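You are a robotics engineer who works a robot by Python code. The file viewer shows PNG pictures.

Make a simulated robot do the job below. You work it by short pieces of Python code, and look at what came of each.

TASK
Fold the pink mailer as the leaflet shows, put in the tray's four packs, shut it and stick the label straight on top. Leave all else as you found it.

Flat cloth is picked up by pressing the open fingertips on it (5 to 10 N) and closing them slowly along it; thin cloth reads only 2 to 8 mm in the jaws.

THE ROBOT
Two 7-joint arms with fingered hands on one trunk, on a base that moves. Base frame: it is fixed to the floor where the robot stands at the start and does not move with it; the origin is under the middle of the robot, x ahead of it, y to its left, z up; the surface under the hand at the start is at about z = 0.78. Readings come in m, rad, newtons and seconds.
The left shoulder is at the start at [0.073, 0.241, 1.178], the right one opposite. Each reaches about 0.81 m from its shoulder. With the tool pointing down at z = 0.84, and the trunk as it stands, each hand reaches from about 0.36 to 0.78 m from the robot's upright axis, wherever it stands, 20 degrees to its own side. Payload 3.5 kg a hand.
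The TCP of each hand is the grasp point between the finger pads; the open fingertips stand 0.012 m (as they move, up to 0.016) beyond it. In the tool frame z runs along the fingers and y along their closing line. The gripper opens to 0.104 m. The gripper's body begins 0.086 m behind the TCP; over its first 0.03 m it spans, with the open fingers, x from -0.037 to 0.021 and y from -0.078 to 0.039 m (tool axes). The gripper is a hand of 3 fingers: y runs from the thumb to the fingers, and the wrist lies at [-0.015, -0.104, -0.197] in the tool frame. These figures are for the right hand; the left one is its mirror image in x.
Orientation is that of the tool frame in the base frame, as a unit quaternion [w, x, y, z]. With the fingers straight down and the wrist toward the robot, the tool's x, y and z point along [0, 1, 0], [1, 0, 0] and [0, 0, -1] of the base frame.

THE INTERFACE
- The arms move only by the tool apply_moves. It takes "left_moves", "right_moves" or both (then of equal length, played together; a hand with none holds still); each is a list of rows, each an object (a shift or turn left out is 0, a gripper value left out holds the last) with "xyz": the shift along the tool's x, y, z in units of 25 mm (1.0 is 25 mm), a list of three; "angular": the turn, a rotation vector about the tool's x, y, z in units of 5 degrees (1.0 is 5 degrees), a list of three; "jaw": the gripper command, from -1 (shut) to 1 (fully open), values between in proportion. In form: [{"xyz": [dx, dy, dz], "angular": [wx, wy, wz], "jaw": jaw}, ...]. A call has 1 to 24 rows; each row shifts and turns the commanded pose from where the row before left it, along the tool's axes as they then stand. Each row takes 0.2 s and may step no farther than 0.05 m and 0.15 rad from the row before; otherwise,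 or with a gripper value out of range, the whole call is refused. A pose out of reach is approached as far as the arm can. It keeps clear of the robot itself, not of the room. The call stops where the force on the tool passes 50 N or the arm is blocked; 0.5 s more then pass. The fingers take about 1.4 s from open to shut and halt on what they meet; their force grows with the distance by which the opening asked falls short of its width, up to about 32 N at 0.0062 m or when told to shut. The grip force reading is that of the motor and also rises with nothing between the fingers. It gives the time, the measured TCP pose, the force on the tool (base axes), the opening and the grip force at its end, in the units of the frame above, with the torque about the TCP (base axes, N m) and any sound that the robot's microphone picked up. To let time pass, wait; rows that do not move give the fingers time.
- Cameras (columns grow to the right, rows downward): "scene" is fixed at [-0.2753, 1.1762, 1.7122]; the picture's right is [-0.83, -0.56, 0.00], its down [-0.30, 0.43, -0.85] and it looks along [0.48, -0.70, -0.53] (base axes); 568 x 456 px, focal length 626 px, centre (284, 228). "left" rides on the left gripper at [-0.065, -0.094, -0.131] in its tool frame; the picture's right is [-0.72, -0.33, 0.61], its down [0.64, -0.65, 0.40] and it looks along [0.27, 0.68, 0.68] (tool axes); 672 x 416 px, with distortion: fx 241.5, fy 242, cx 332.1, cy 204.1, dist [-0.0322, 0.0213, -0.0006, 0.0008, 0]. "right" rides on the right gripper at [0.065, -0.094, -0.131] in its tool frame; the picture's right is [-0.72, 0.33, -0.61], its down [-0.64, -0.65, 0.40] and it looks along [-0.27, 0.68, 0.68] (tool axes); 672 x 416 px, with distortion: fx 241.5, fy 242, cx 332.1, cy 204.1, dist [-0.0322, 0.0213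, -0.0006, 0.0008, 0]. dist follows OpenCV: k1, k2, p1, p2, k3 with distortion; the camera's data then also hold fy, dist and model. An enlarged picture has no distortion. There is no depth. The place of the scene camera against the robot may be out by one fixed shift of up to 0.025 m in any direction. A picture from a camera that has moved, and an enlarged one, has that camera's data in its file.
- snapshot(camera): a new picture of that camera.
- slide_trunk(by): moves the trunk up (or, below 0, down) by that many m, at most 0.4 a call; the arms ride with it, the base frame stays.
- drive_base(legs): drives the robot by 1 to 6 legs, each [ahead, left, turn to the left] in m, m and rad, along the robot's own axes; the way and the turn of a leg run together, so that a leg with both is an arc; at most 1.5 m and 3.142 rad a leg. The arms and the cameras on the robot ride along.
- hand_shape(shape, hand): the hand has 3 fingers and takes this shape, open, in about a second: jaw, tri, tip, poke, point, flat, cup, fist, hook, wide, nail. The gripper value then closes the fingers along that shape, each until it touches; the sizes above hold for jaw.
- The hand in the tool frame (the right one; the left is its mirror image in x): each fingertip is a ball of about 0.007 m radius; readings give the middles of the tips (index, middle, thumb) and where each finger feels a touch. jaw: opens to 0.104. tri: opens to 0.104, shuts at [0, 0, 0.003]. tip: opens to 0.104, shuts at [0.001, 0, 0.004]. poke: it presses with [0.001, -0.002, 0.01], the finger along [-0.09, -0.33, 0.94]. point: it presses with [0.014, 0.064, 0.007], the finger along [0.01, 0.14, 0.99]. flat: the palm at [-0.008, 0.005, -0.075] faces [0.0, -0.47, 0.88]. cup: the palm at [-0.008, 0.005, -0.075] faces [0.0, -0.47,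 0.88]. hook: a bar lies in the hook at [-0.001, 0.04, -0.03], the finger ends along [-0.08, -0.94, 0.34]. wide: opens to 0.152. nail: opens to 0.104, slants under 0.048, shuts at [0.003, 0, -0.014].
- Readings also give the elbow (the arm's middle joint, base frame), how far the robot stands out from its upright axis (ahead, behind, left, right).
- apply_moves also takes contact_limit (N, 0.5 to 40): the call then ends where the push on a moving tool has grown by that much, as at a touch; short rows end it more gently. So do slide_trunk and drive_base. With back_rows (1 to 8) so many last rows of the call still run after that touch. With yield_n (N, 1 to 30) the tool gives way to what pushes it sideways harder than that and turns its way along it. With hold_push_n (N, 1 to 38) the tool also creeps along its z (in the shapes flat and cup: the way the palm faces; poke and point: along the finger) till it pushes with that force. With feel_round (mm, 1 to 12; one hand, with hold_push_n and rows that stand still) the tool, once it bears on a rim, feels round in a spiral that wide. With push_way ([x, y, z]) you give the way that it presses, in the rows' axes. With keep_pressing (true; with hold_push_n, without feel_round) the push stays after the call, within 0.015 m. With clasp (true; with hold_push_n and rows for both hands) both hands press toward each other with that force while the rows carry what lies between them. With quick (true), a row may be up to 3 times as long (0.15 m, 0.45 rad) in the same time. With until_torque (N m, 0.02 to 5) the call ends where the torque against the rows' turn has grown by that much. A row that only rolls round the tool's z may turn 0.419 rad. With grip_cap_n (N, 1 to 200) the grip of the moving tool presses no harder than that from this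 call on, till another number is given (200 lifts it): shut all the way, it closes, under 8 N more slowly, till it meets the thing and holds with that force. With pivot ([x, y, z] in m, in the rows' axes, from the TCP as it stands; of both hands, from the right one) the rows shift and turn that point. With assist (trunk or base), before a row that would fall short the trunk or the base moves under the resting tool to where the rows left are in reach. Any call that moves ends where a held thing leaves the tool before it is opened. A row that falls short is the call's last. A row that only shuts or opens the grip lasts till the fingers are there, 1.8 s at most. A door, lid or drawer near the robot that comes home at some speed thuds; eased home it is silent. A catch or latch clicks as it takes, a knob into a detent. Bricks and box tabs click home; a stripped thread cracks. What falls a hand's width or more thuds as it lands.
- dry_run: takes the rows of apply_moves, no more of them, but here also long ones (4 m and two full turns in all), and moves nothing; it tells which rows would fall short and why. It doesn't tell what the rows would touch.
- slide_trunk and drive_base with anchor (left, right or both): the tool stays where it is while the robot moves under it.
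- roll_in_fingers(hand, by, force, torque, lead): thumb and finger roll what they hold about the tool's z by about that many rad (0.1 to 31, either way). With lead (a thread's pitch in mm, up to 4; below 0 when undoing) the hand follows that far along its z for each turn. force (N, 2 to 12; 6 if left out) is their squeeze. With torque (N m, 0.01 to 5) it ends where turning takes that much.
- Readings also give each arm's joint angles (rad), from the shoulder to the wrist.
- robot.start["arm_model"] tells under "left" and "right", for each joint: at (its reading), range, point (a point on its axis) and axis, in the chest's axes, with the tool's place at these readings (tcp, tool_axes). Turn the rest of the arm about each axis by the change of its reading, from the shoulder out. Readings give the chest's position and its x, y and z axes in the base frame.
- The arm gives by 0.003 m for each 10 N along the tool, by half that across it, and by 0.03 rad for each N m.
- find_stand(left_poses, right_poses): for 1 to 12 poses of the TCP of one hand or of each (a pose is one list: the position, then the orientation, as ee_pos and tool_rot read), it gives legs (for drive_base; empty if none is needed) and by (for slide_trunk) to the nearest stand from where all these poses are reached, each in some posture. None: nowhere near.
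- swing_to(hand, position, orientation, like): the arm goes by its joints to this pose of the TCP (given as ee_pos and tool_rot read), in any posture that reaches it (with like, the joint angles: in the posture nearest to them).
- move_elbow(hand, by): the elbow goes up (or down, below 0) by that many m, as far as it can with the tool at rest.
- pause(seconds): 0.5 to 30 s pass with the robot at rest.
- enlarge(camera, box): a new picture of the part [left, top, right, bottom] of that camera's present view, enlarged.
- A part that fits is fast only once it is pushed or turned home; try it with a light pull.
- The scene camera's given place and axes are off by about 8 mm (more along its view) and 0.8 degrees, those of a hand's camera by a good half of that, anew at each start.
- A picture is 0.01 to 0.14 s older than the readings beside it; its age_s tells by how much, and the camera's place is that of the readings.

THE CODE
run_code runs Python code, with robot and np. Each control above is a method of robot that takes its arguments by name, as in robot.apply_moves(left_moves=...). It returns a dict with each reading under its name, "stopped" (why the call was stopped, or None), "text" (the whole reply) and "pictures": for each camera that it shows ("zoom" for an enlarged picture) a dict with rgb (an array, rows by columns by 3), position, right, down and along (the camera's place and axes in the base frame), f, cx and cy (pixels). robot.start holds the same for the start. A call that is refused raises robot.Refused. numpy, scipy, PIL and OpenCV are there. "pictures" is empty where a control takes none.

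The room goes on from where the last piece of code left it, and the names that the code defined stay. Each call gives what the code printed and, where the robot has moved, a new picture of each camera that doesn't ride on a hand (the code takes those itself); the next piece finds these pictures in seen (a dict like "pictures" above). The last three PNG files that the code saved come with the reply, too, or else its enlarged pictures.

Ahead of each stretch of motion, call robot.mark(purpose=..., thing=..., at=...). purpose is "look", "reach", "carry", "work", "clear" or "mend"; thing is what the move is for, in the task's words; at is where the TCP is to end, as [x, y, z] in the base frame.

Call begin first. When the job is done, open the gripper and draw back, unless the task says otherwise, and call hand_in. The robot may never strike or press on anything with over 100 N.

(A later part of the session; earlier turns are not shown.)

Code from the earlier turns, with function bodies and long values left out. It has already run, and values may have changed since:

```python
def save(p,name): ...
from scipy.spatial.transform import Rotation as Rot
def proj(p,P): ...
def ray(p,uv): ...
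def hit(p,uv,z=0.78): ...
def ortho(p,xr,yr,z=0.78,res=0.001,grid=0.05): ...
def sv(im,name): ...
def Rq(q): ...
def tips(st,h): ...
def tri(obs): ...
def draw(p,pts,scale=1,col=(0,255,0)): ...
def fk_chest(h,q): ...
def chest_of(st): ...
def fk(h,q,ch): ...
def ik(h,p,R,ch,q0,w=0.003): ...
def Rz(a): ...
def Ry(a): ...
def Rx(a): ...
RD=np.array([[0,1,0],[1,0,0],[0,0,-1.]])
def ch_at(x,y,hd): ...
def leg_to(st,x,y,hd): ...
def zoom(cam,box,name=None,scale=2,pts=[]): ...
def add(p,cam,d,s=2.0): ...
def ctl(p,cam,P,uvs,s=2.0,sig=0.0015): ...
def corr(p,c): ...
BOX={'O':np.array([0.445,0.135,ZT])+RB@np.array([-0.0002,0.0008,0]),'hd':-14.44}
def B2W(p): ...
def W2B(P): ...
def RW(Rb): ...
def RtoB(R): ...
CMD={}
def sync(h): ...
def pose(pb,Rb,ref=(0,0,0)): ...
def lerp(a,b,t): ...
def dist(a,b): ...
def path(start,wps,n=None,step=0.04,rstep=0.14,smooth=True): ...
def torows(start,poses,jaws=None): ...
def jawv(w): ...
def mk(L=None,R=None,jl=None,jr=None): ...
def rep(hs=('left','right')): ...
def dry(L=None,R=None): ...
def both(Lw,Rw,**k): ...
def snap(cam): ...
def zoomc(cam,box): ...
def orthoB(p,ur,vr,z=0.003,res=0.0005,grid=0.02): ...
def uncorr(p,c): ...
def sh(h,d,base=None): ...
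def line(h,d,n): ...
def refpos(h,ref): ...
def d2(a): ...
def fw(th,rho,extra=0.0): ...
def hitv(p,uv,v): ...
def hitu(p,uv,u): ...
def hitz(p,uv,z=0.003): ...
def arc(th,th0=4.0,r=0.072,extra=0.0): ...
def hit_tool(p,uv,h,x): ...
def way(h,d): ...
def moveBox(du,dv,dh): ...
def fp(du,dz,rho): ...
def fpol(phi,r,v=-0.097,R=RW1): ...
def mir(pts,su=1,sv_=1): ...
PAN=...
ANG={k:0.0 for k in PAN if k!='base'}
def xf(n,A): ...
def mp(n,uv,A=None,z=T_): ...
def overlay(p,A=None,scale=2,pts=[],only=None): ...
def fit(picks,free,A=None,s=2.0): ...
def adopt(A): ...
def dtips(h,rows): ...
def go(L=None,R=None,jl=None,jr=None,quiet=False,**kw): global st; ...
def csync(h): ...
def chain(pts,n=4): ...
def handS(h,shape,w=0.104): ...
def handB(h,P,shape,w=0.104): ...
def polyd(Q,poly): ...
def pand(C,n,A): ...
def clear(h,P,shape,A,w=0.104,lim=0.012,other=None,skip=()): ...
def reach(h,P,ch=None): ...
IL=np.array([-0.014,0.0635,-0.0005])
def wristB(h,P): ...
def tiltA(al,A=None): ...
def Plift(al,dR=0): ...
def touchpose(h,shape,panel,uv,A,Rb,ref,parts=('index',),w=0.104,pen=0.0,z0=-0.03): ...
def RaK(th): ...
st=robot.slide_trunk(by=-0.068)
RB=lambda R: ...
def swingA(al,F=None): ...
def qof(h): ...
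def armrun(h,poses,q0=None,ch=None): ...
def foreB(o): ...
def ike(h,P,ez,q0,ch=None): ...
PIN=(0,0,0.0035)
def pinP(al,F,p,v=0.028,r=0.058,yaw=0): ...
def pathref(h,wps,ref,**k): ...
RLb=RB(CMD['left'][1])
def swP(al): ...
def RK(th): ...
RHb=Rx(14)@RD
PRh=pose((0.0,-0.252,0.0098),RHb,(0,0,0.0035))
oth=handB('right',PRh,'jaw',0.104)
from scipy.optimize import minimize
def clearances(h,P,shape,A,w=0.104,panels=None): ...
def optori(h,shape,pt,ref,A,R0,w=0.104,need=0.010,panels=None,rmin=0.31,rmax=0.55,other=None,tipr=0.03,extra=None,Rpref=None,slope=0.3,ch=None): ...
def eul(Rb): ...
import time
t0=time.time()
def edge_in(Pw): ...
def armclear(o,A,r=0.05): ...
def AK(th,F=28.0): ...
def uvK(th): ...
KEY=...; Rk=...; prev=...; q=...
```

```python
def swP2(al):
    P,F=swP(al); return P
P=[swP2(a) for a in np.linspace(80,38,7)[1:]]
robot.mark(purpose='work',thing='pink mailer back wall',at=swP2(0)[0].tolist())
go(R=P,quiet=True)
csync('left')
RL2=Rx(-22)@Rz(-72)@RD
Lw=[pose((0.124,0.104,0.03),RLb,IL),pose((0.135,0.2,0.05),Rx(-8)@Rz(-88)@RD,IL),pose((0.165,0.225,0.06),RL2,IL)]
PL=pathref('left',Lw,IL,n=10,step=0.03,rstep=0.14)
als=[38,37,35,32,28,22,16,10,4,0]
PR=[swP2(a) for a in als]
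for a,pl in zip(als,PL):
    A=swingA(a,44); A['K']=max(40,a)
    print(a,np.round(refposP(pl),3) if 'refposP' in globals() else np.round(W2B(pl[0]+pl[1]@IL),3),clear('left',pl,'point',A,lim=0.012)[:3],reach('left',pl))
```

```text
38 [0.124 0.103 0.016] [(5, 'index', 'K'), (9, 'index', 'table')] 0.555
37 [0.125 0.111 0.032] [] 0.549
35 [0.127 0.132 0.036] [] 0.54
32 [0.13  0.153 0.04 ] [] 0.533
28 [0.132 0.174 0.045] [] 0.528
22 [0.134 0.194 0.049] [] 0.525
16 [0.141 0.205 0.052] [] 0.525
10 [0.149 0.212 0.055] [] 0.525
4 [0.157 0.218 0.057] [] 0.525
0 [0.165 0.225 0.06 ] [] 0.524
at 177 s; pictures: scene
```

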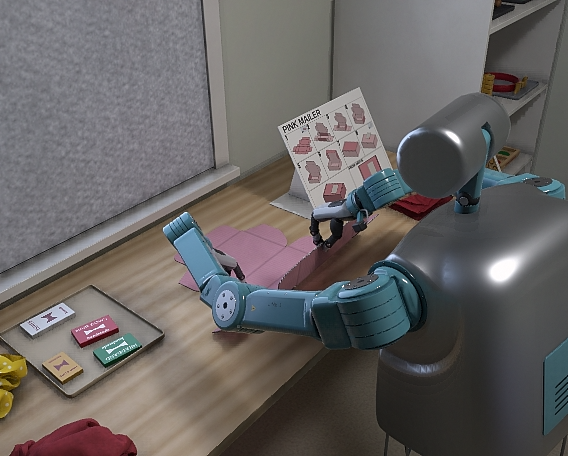

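```python
go(L=PL,R=PR)
ANG['K']=40.0; ANG['F']=45.0
pL=snap('left'); pR=snap('right'); zS=zoomc('scene',[167,165,427,375])
sv(overlay(zS),'a.png'); sv(overlay(pL),'b.png'); sv(overlay(pR),'c.png')
```

```text
t 179.7 stopped: None
left tcp [0.1586 0.2839 0.035 ] err [-0.1 -0.9 -0.3] 0.18 F [-0.9 -0.4  0.1] w 0.0961 gf 0.0 elb [-0.13  0.46  0.14]
   tips [[164.5, 225.9, 58.8], [166.6, 314.8, 83.3], [152.0, 261.7, 72.5]]
right tcp [-0.1184  0.0248  0.0469] err [-0.9 -0.4  3.4] 0.36 F [-3.2 -0.2  6.3] w 0.0014 gf 22.0 elb [-0.28 -0.27  0.18]
   tips [[-112.9, 29.3, 47.1], [-113.4, 15.4, 46.8], [-123.3, 25.7, 41.7]]
   >> right_touch: [[0.0054, 0.0012, 0.0044], [-0.0092, 0.0015, 0.0069], [0.0003, -0.0038, 0.0003]]
   >> left joints allow a turn about the tool's z of: [0.524, -3.491]
   >> right joints allow a turn about the tool's z of: [0.0, -1.92]
at 180 s; pictures: scene, a.png, b.png, c.png
```

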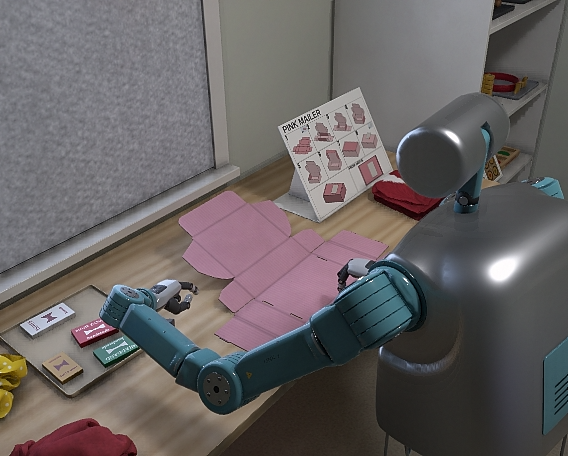

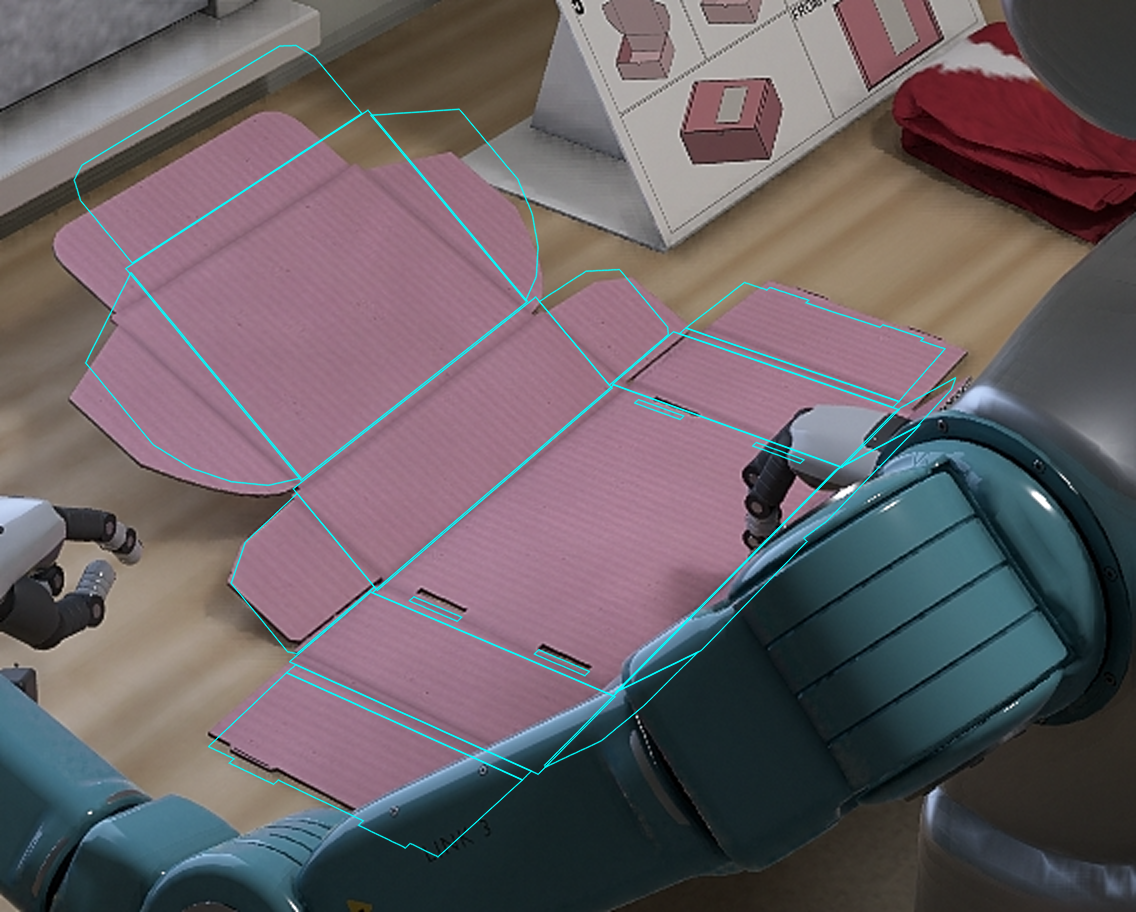

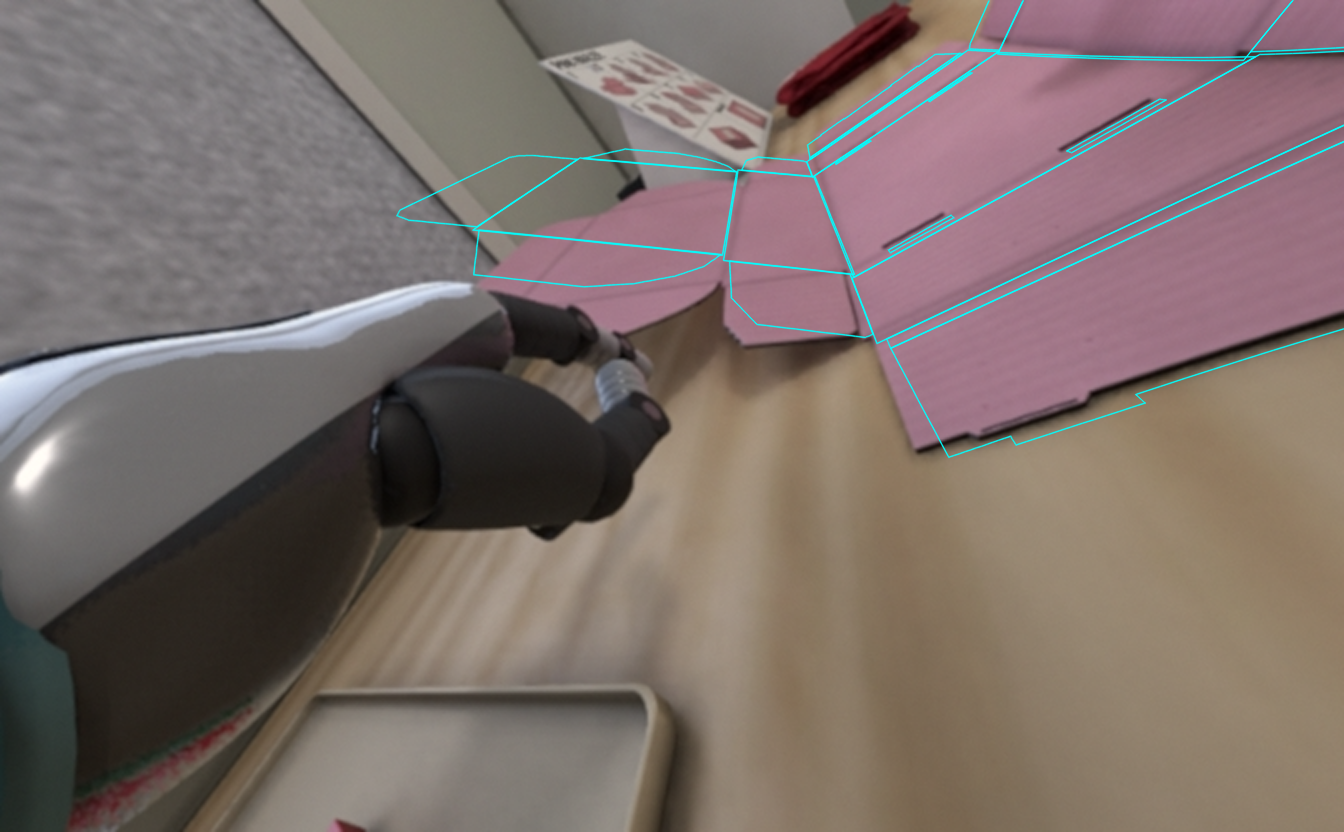

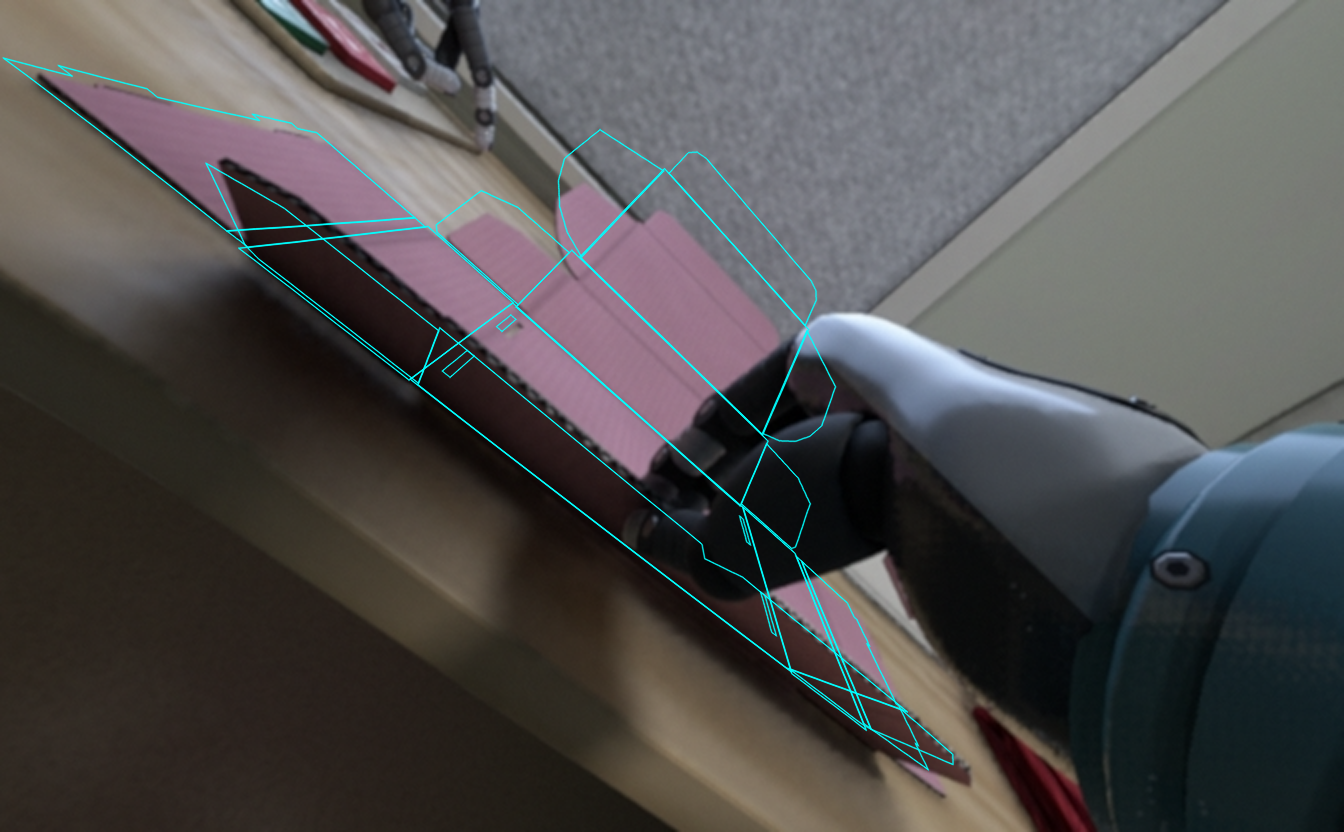

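```python
picks=[(zS,'iL',(0.073,0.2737),(209,734)),(zS,'dL',(0.277,0.176),(69,398)),(zS,'dL',(0.219,0.176),(140,465)),(zS,'iR',(0.073,-0.2737),(764,283)),(zS,'iR',(-0.073,-0.2737),(967,353)),(zS,'dR',(0.277,-0.176),(452,152)),(zS,'eKL',(0.1337,0.1945),(231,583)),(zS,'eKR',(0.1337,-0.1945),(628,279)),(zS,'tuck',(0.309,0.107),(113,313)),
 (pL,'iL',(0.073,0.2737),(917,449)),(pL,'eKL',(0.1337,0.1945),(744,344)),(pR,'eFL',(-0.1337,0.1945),(223,160)),(pR,'iL',(-0.073,0.2737),(41,74)),(pR,'dL',(0.277,0.176),(583,183)),(pR,'eKL',(0.1337,0.1945),(487,213))]
A1=fit(picks,['du','dv','dh','F','K','lid'],dict(ANG,K=28)); adopt(A1); print(BOX)
sv(overlay(zS),'a.png')
```

```text
{'du': np.float64(-3.3), 'dv': np.float64(-4.8), 'dh': np.float64(-2.1), 'F': np.float64(46.1), 'K': np.float64(25.6), 'lid': np.float64(-1.7)} res mm [-0.6 -0.3 -0.4  1.5  0.5  0.8  2.6  0.4 -0.8  0.6 -1.1  1.4 -1.9  0.2  2.1  0.3  0.4 -0.7  0.9 -0.1  2.1  0.1  0.4  1.8  0.9 -0.8  0.7 -1.2  0.4 -0.9]
{'O': array([0.3747, 0.1112, 0.78  ]), 'hd': np.float64(-2.5429848778275996)}
at 180 s; pictures: a.png
```

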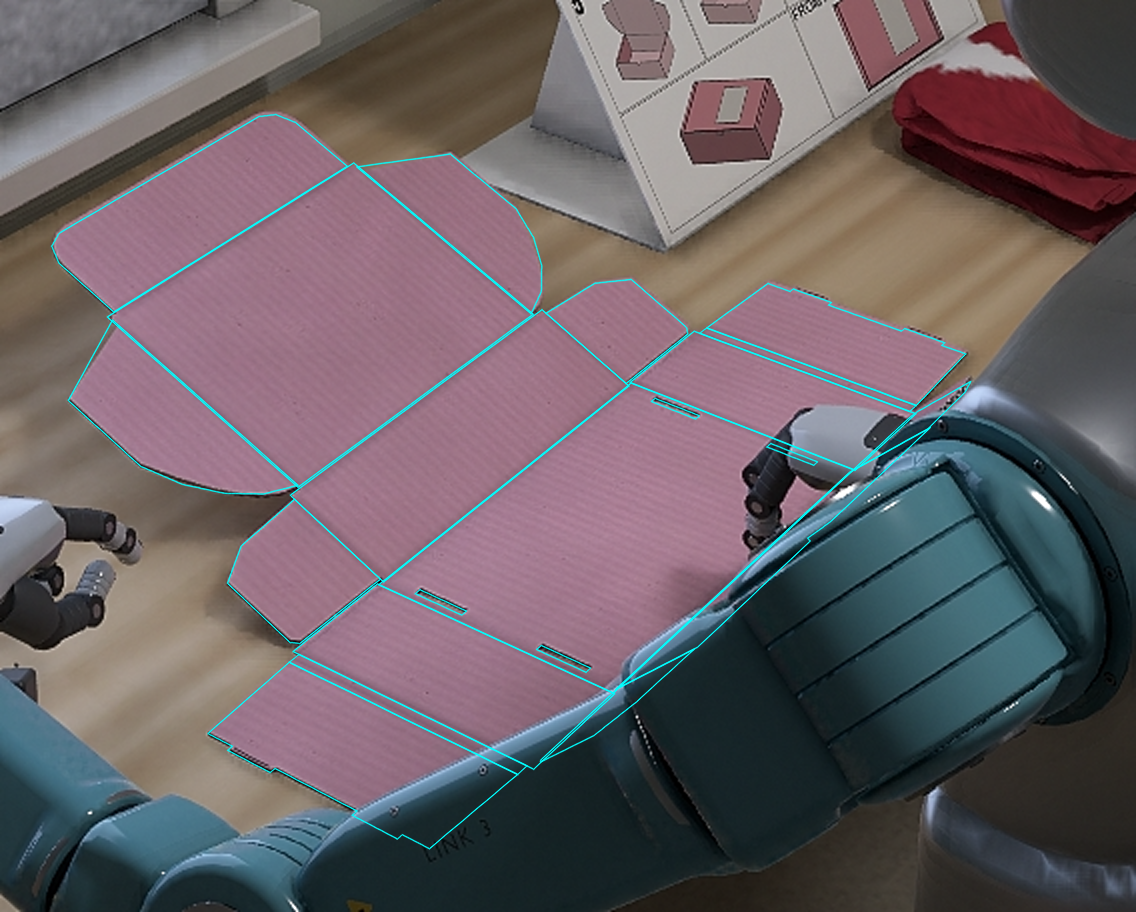

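```python
def pands(C,n,A):
    """signed: the inner side of the panel counts as solid"""
    R,t=xf(n,A); L=(C-t)@R; d=polyd(L[:,:2],PAN[n][3]); o=np.maximum(-L[:,2],0)
    return np.where((d<=0)&(L[:,2]>0),-np.minimum(L[:,2],0.05),np.hypot(d,o))
def optori(h,shape,pt,ref,A,R0,w=0.104,need=0.008,signed=(),panels=(),rmin=0.31,rmax=0.55,other=None,extra=None,Rpref=None,slope=0.15,ch=None,wp=0.5):
    S,N=handS(h,shape,w); dref=np.linalg.norm(S[:,:3]-np.asarray(ref),axis=1); nd=np.minimum(need,np.maximum(dref-0.015,0)*slope)-0.001
    big=np.isin(N,['wrist','cam','palm','palm2']); nd=np.where(big,np.maximum(nd,0.015),nd); ch_=ch or chest_of(st)
    def cost(x):
        Rb=Rot.from_rotvec(x).as_matrix()@R0; P=pose(pt,Rb,ref); C,r,_=handB(h,P,shape,w)
        D=np.min([pands(C,n,A) for n in signed]+[pand(C,n,A) for n in panels]+[np.full(len(C),1.0)],0)-r
        c=x@x+3e4*np.max(np.maximum(nd-D,0))**2
        e=np.minimum(edge_in(B2W(C)),0); tb=np.where(e<0,np.hypot(e,np.maximum(C[:,2],0)),C[:,2])-r
        c+=3e4*np.max(np.maximum(np.where(big,0.022,np.minimum(nd,0.006))-tb,0))**2
        wv=P[0]+P[1]@np.array([-0.015*(1 if h=='right' else -1),-0.104,-0.197]); rr=np.linalg.norm(wv-ch_[0]-ch_[1]@np.array([0.02,0.2405*(1 if h=='left' else -1),0]))
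        c+=300*max(rmin-rr,0)**2+3000*max(rr-rmax,0)**2
        if other is not None:
            DD=(np.linalg.norm(C[:,None]-other[0][None],axis=-1)-r[:,None]-other[1][None]).min(); c+=3e4*max(0.02-DD,0)**2
        if Rpref is not None: c+=wp*np.sum(Rot.from_matrix(Rb@Rpref.T).as_rotvec()**2)
        if extra: c+=extra(P,Rb)
        return c
    s=minimize(cost,np.zeros(3),method='Nelder-Mead',options=dict(initial_simplex=np.vstack([np.zeros(3),np.eye(3)*0.3]),xatol=0.01,fatol=1e-3,maxfev=300))
    return Rot.from_rotvec(s.x).as_matrix()@R0,s.fun
def AK(th,F=28.0):
    t=np.clip((th-26)/53,0,1); A=dict(ANG); A.update(K=th,F=F,lid=-1.7+10*t,dL=7*t); return A
def uvK(th): return (np.interp(th,[26,110,150,175],[0.228,0.222,0.21,0.205]),np.interp(th,[26,80,135,160],[0.158,0.15,0.148,0.10]))
Rk=Rx(-70)@Rz(-15)@RD; KEY={}; prev=None; q=qof('left')
for th in(26,45,65,85,105,125,140,155,168):
    A=AK(th); uv=uvK(th); pn='dL' if uv[1]>0.111 else 'lid'
    pt=mp(pn,uv,A,z=-0.0072)
    Rpref=Rx(-np.interp(th,[26,85,168],[70,45,5]))@Rz(np.interp(th,[26,85,168],[-15,-55,-65]))@RD
    Rk,c=optori('left','point',pt,IL,A,Rk,signed=['dL','lid','K','eKL'],panels=['F','eFL'],need=0.005,slope=0.08,rmin=0.34,Rpref=Rpref,wp=1.5)
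    P=pose(pt,Rk,IL); KEY[th]=Rk
    o=armrun('left',path(prev or CMD['left'],[P],n=3),q)[-1]; q=o['q']; prev=P
    print(th,eul(Rk),round(c,2),np.round(pt,3),wristB('left',P),reach('left',P),'m %.2f j%d'%(o['m'],o['j']),[x for x in clear('left',P,'point',A,lim=0.01)],armclear(o,A))
```

```text
26 [-77.  14.  -2.] 0.43 [0.217 0.158 0.057] [0.105 0.391 0.074] 0.535 m 0.60 j1 [(-3, 'index', 'dL')] (0.024, 'table')
45 [-74.  12. -18.] 0.25 [0.187 0.156 0.103] [0.082 0.393 0.088] 0.508 m 0.58 j1 [(-1, 'index', 'dL'), (10, 'thumb', 'dL')] (0.032, 'table')
65 [-62.   9. -33.] 0.2 [0.139 0.153 0.135] [0.046 0.395 0.132] 0.456 m 0.62 j1 [(0, 'index', 'dL'), (8, 'thumb', 'dL')] (0.036, 'table')
85 [-51.   4. -47.] 0.15 [0.086 0.151 0.146] [0.006 0.397 0.161] 0.408 m 0.67 j1 [(0, 'index', 'dL'), (6, 'thumb', 'dL')] (0.047, 'table')
105 [-42.   2. -54.] 0.07 [0.037 0.15  0.138] [-0.033  0.396  0.185] 0.363 m 0.51 j3 [(0, 'index', 'dL'), (3, 'thumb', 'dL')] (0.066, 'table')
125 [-33.   3. -59.] 0.06 [-0.004  0.149  0.111] [-0.057  0.391  0.191] 0.338 m 0.41 j3 [(0, 'index', 'dL'), (2, 'thumb', 'dL')] (0.078, 'table')
140 [-27.   5. -64.] 0.07 [-0.025  0.139  0.085] [-0.058  0.374  0.19 ] 0.337 m 0.40 j3 [(0, 'index', 'dL'), (4, 'thumb', 'dL')] (0.078, 'table')
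155 [-19.   5. -67.] 0.07 [-0.038  0.11   0.057] [-0.059  0.331  0.192] 0.337 m 0.40 j3 [(0, 'index', 'lid'), (1, 'index', 'dL'), (9, 'thumb', 'dL')] (0.073, 'table')
168 [-11.   5. -68.] 0.05 [-0.045  0.1    0.029] [-0.064  0.302  0.191] 0.337 m 0.41 j3 [(0, 'index', 'lid'), (7, 'index', 'dL')] (0.07, 'table')
at 180 s; pictures: none, as the robot has not moved
```

```python
csync('right')
RHb=Rx(12)@Ry(-1)@RD
PRh=pose((0.0,-0.25,0.016),RHb,(0,0,0.0035))
A0=AK(26,F=30)
Rw=[pose((-0.136,0.02,0.06),Rz(-1)@Ry(-24)@RD,PIN),pose((-0.135,-0.02,0.085),Rx(2)@Ry(-18)@RD,PIN),pose((-0.04,-0.2,0.085),Rx(10)@Ry(-4)@RD,PIN),pose((-0.005,-0.245,0.045),RHb,PIN),PRh]
PR=pathref('right',Rw,PIN,step=0.034)
n=len(PR); js=[jawv(0.05)]*3+[jawv(0.075)]+[1]*(n-4)
Rk0=KEY[26]
Lw=[pose((0.205,0.215,0.05),Rot.from_rotvec(0.75*Rot.from_matrix(Rk0@RL2.T).as_rotvec()).as_matrix()@RL2,IL),pose((0.218,0.185,0.044),Rk0,IL),pose((0.218,0.158,0.047),Rk0,IL)]
PL=pathref('left',Lw,IL,n=n,step=0.02,rstep=0.14)
for a,b,j in zip(PL,PR,js):
    print(np.round(W2B(b[0]),3),clear('right',b,'jaw',A0,w=(j+1)*0.052,lim=0.008)[:2],reach('right',b),'|',clear('left',a,'point',A0,lim=0.008)[:2],reach('left',a))
print(max(np.degrees(dist(a,b)[1]) for a,b in zip([CMD['left']]+PL,PL)))
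r=dry(PL,PR)
```

```text
[-0.137  0.019  0.064] [] 0.23 | [] 0.531
[-0.136 -0.008  0.081] [] 0.209 | [] 0.538
[-0.128 -0.035  0.088] [] 0.206 | [] 0.544
[-0.113 -0.064  0.088] [] 0.219 | [] 0.549
[-0.098 -0.092  0.088] [] 0.237 | [] 0.553
[-0.083 -0.12   0.088] [] 0.261 | [] 0.555
[-0.068 -0.148  0.088] [] 0.288 | [] 0.556
[-0.053 -0.176  0.088] [] 0.318 | [] 0.555
[-0.038 -0.203  0.086] [] 0.35 | [] 0.551
[-0.022 -0.224  0.068] [] 0.382 | [] 0.546
[-0.006 -0.244  0.05 ] [] 0.415 | [] 0.543
[-0.    -0.251  0.019] [(4, 'middle', 'iR'), (6, 'thumb', 'iR')] 0.431 | [(6, 'index', 'dL')] 0.54
7.699433626502795
right hand would fall short: row 1, 2, 3 (row 1: the arm would meet the robot's body; short by 0.023 m and 0.052 rad; another posture of the arm reaches the last pose; with assist the robot looks for a place from which the rows are in reach)
left fingertips at the last pose, as now bent (base frame): [[0.598, 0.259, 0.827], [0.55, 0.338, 0.817], [0.576, 0.293, 0.836]]
right fingertips at the last pose, as now bent (base frame): [[0.368, -0.134, 0.798], [0.368, -0.148, 0.795], [0.356, -0.138, 0.798]]
at 180 s; pictures: scene
```

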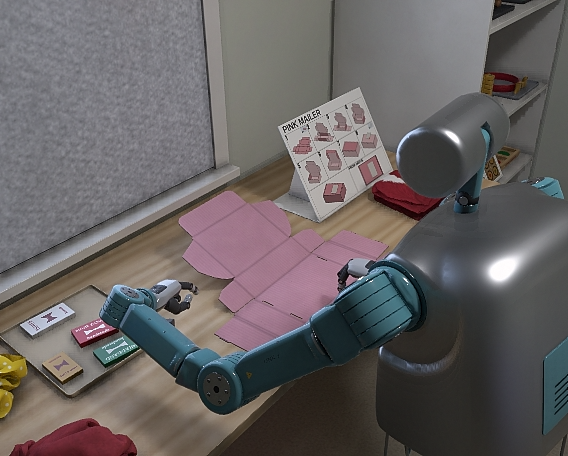

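```python
P0=sh('right',(0,0,0.003))
Rw=[pose((-0.118,0.015,0.075),Rz(-1)@Ry(-14)@RD,PIN),pose((-0.10,-0.03,0.088),Rx(2)@Ry(-10)@RD,PIN),pose((-0.03,-0.2,0.075),Rx(10)@Ry(-3)@RD,PIN),pose((-0.003,-0.246,0.04),RHb,PIN),PRh]
keep=CMD['right']; CMD['right']=P0; PR=pathref('right',Rw,PIN,step=0.034); CMD['right']=keep
n=len(PR); PL=pathref('left',Lw,IL,n=n,step=0.02,rstep=0.14)
for b in [P0]+PR: print(np.round(W2B(b[0]),3),clear('right',b,'jaw',A0,w=0.104,lim=0.008)[:2],reach('right',b))
r=dry([CMD['left']]+PL,[P0]+PR)
if 'short' not in r['text']:
    robot.mark(purpose='clear',thing='pink mailer front wall',at=P0[0].tolist())
    go(R=[P0]+[P0],jr=[None,1],quiet=True,grip_cap_n=200); print(st['right_gripper_width'])
    if st['right_gripper_width']>0.095:
        robot.mark(purpose='reach',thing='pink mailer right side wall',at=PRh[0].tolist())
        go(L=PL,R=PR,quiet=True)
        robot.mark(purpose='work',thing='pink mailer right side wall',at=PRh[0].tolist())
        go(R=[CMD['right']]*6,hold_push_n=26,push_way=way('right',(0,0,-1)),keep_pressing=True); rep(('left',))
ANG['F']=30.
pL=snap('left'); pR=snap('right'); zS=zoomc('scene',[167,165,427,375])
sv(overlay(zS),'a.png'); sv(overlay(pL),'b.png'); sv(overlay(pR),'c.png')
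```

```text
[-0.115  0.025  0.046] [] 0.258
[-0.117  0.02   0.063] [] 0.244
[-0.117  0.012  0.079] [] 0.241
[-0.106 -0.017  0.088] [] 0.241
[-0.094 -0.046  0.09 ] [] 0.248
[-0.082 -0.076  0.088] [] 0.262
[-0.07  -0.105  0.086] [] 0.28
[-0.057 -0.135  0.083] [] 0.301
[-0.045 -0.164  0.081] [] 0.326
[-0.033 -0.194  0.079] [] 0.353
[-0.02  -0.218  0.065] [] 0.382
[-0.006 -0.241  0.047] [] 0.413
[-0.    -0.251  0.019] [(4, 'middle', 'iR'), (6, 'thumb', 'iR')] 0.431
every row is in reach
left fingertips at the last pose, as now bent (base frame): [[0.598, 0.259, 0.827], [0.55, 0.338, 0.817], [0.576, 0.293, 0.836]]
right fingertips at the last pose, as now bent (base frame): [[0.369, -0.134, 0.798], [0.368, -0.148, 0.795], [0.356, -0.138, 0.798]]
0.0967
t 190.4 stopped: None
right tcp [ 0.0023 -0.251   0.0137] err [ 2.4 -0.3 -5.7] 2.1 F [-5.6 -1.1 27.5] w 0.1 gf 0.1 elb [-0.37 -0.38  0.26]
   tips [[60.7, -245.0, 14.4], [60.5, -259.8, 11.2], [-58.2, -250.5, 9.4]]
   >> left_mean force: [0.09, 0.0, 0.01]
   >> right_mean force: [-2.95, -0.29, 16.86]
   >> right_still pressing with: 26
   >> right_touch: [-, [-0.0151, 0.0591, 0.0107], [-0.0037, -0.065, 0.0062]]
   >> right joints allow a turn about the tool's z of: [2.618, -0.175]
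t 190.4 stopped: None
left tcp [0.1553 0.1775 0.0359] err [-1.5  1.3  1.3] 0.14 F [-0.3  0.4  0.5] w 0.0961 gf 0.1 elb [-0.17  0.39  0.1 ]
   tips [[214.5, 159.5, 48.0], [162.3, 234.9, 37.7], [191.2, 191.1, 57.5]]
   >> left_mean force: [0.09, 0.0, 0.01]
   >> right_mean force: [-2.95, -0.29, 16.86]
   >> right_still pressing with: 26
   >> right_touch: [-, [-0.0151, 0.0591, 0.0107], [-0.0037, -0.065, 0.0062]]
   >> right joints allow a turn about the tool's z of: [2.618, -0.175]
at 190 s; pictures: scene, a.png, b.png, c.png
```

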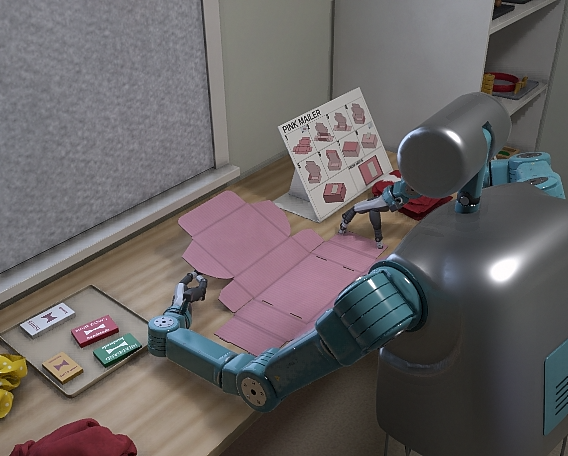

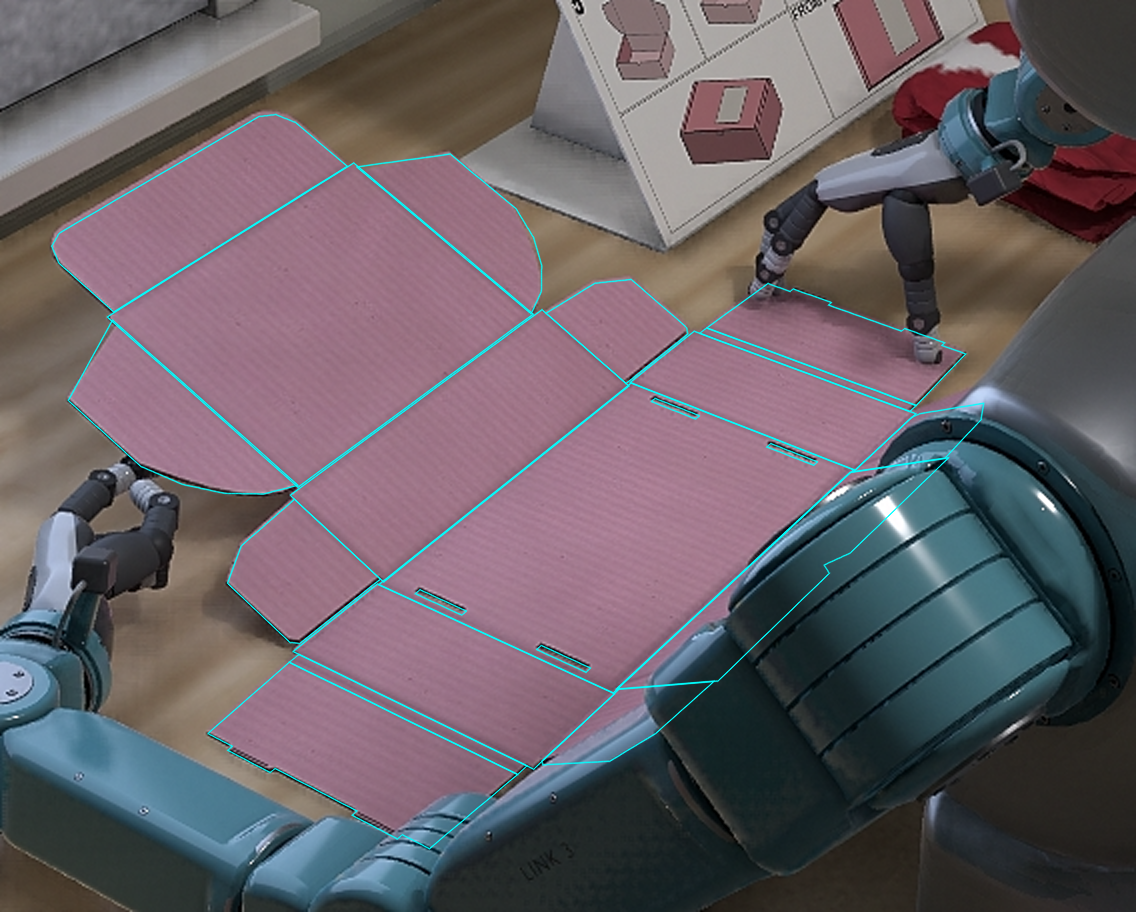

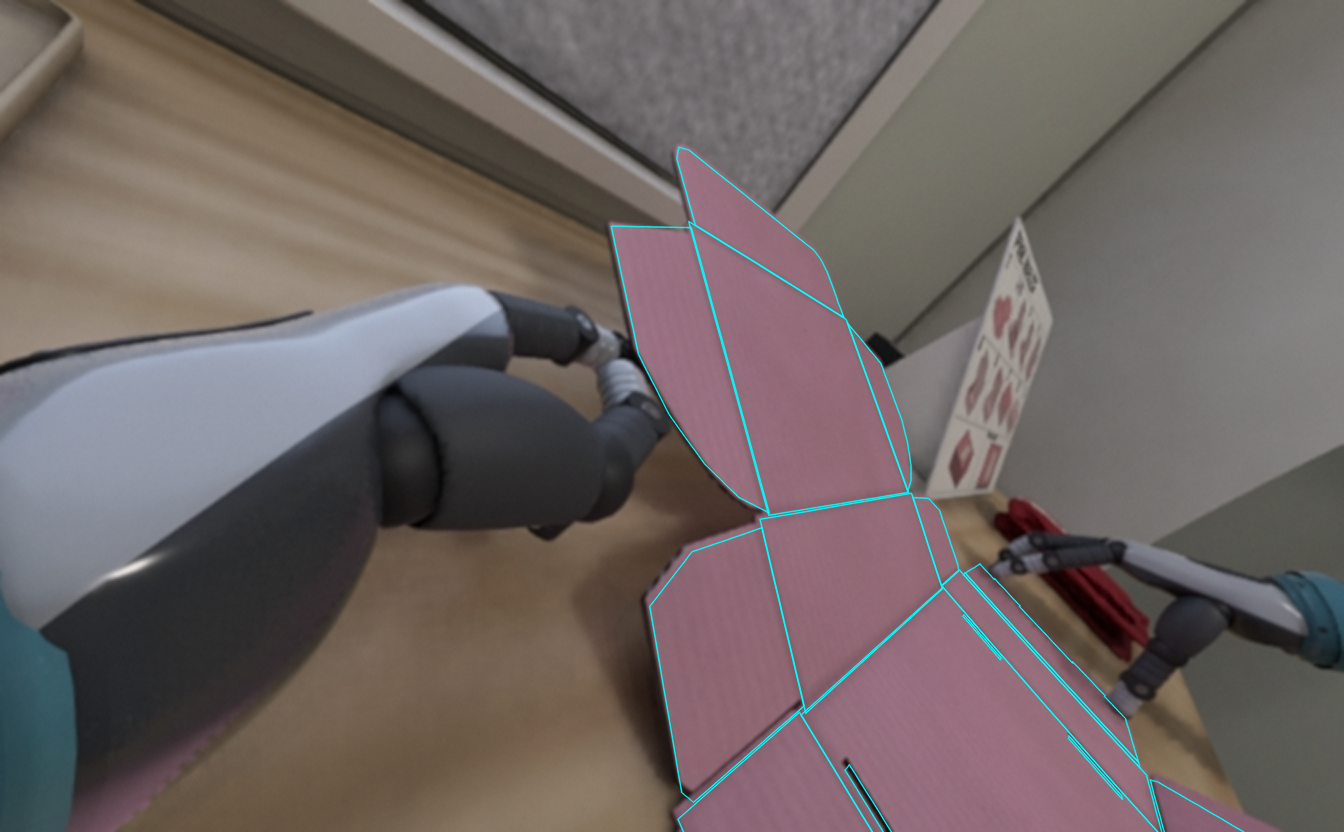

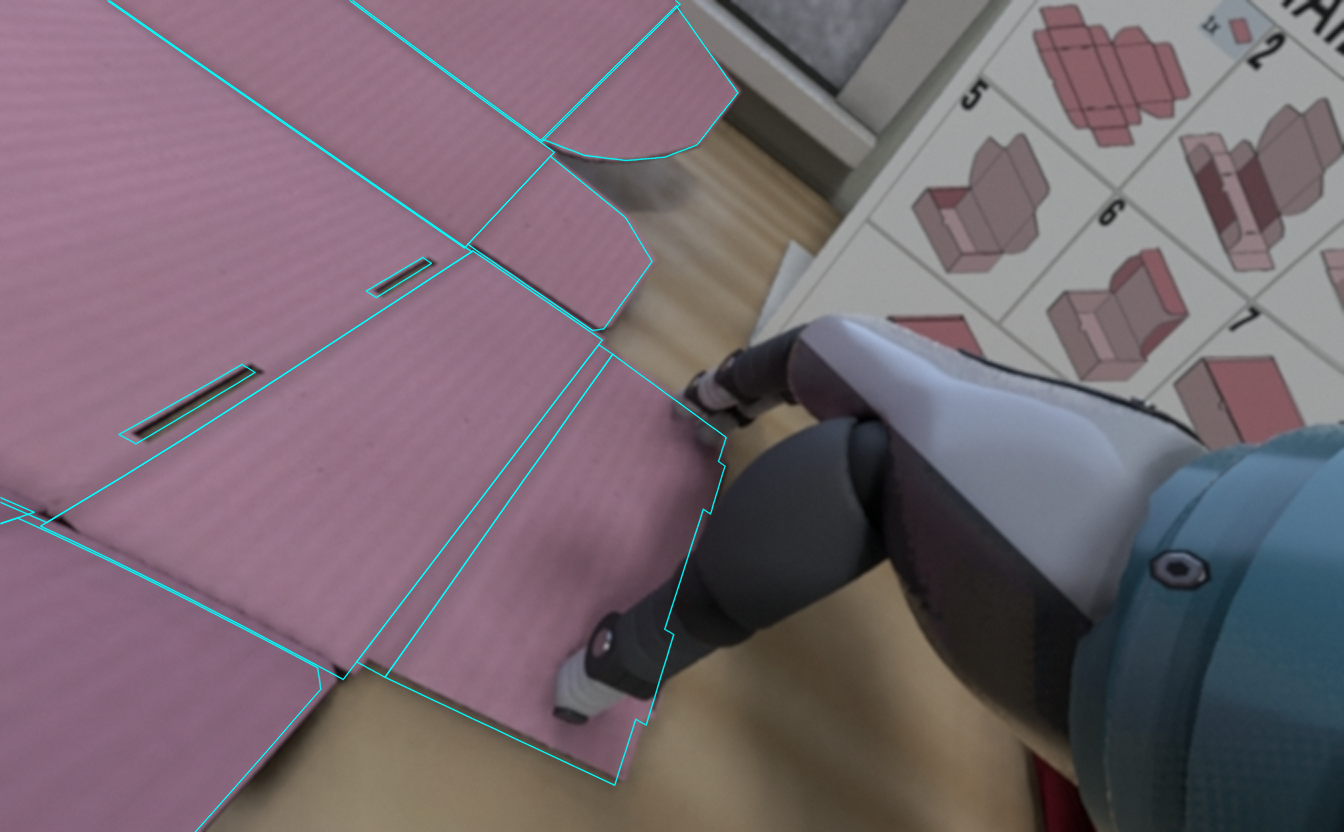

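```python
from scipy.spatial.transform import Slerp
ks=sorted(KEY); SL=Slerp(ks,Rot.from_matrix(np.array([KEY[k] for k in ks])))
def uvK(th): return (np.interp(th,[26,110,150,175],[0.228,0.226,0.212,0.205]),np.interp(th,[26,40,135,160],[0.154,0.143,0.145,0.10]))
def PK(th):
    A=AK(th); uv=uvK(th); pn='dL' if uv[1]>0.111 else 'lid'
    return pose(mp(pn,uv,A,z=-0.0075),SL(np.clip(th,26,168)).as_matrix(),IL)
P=[PK(t) for t in np.r_[26,np.arange(33,106,8)]]
print(max(np.degrees(dist(a,b)[1]) for a,b in zip([CMD['left']]+P,P)))
robot.mark(purpose='work',thing='pink mailer back wall',at=P[-1][0].tolist())
go(L=P); rep(('right',))
A=AK(105,30)
pL=snap('left'); pR=snap('right'); zS=zoomc('scene',[187,145,447,355])
sv(overlay(zS,A),'a.png'); sv(overlay(pL,A),'b.png'); sv(overlay(pR,A),'c.png')
```

```text
7.016798666159909
t 193.1 stopped: None
left tcp [0.009  0.1922 0.1023] err [-0.8  2.4  0.1] 0.26 F [2.4 0.4 0.2] w 0.0961 gf 0.0 elb [-0.27  0.47  0.06]
   tips [[34.5, 148.9, 140.3], [14.7, 238.9, 136.0], [14.4, 183.6, 145.2]]
   >> left_touch: [[-0.0171, 0.059, 0.0009], -, -]
   >> right_still pressing with: 26
   >> right_touch: [-, [-0.0153, 0.0665, 0.0112], [-0.0042, -0.0669, 0.0065]]
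   >> left joints allow a turn about the tool's z of: [2.967, -1.571]
t 193.1 stopped: None
right tcp [ 0.0029 -0.2513  0.0135] err [ 3.3 -0.8 15.8] 1.85 F [-3.2 -0.4 25.4] w 0.0936 gf 0.0 elb [-0.37 -0.38  0.26]
   tips [[61.2, -245.1, 13.9], [65.9, -262.0, 11.5], [-57.7, -251.7, 10.8]]
   >> left_touch: [[-0.0171, 0.059, 0.0009], -, -]
   >> right_still pressing with: 26
   >> right_touch: [-, [-0.0153, 0.0665, 0.0112], [-0.0042, -0.0669, 0.0065]]
   >> left joints allow a turn about the tool's z of: [2.967, -1.571]
at 195 s; pictures: scene, a.png, b.png, c.png
```

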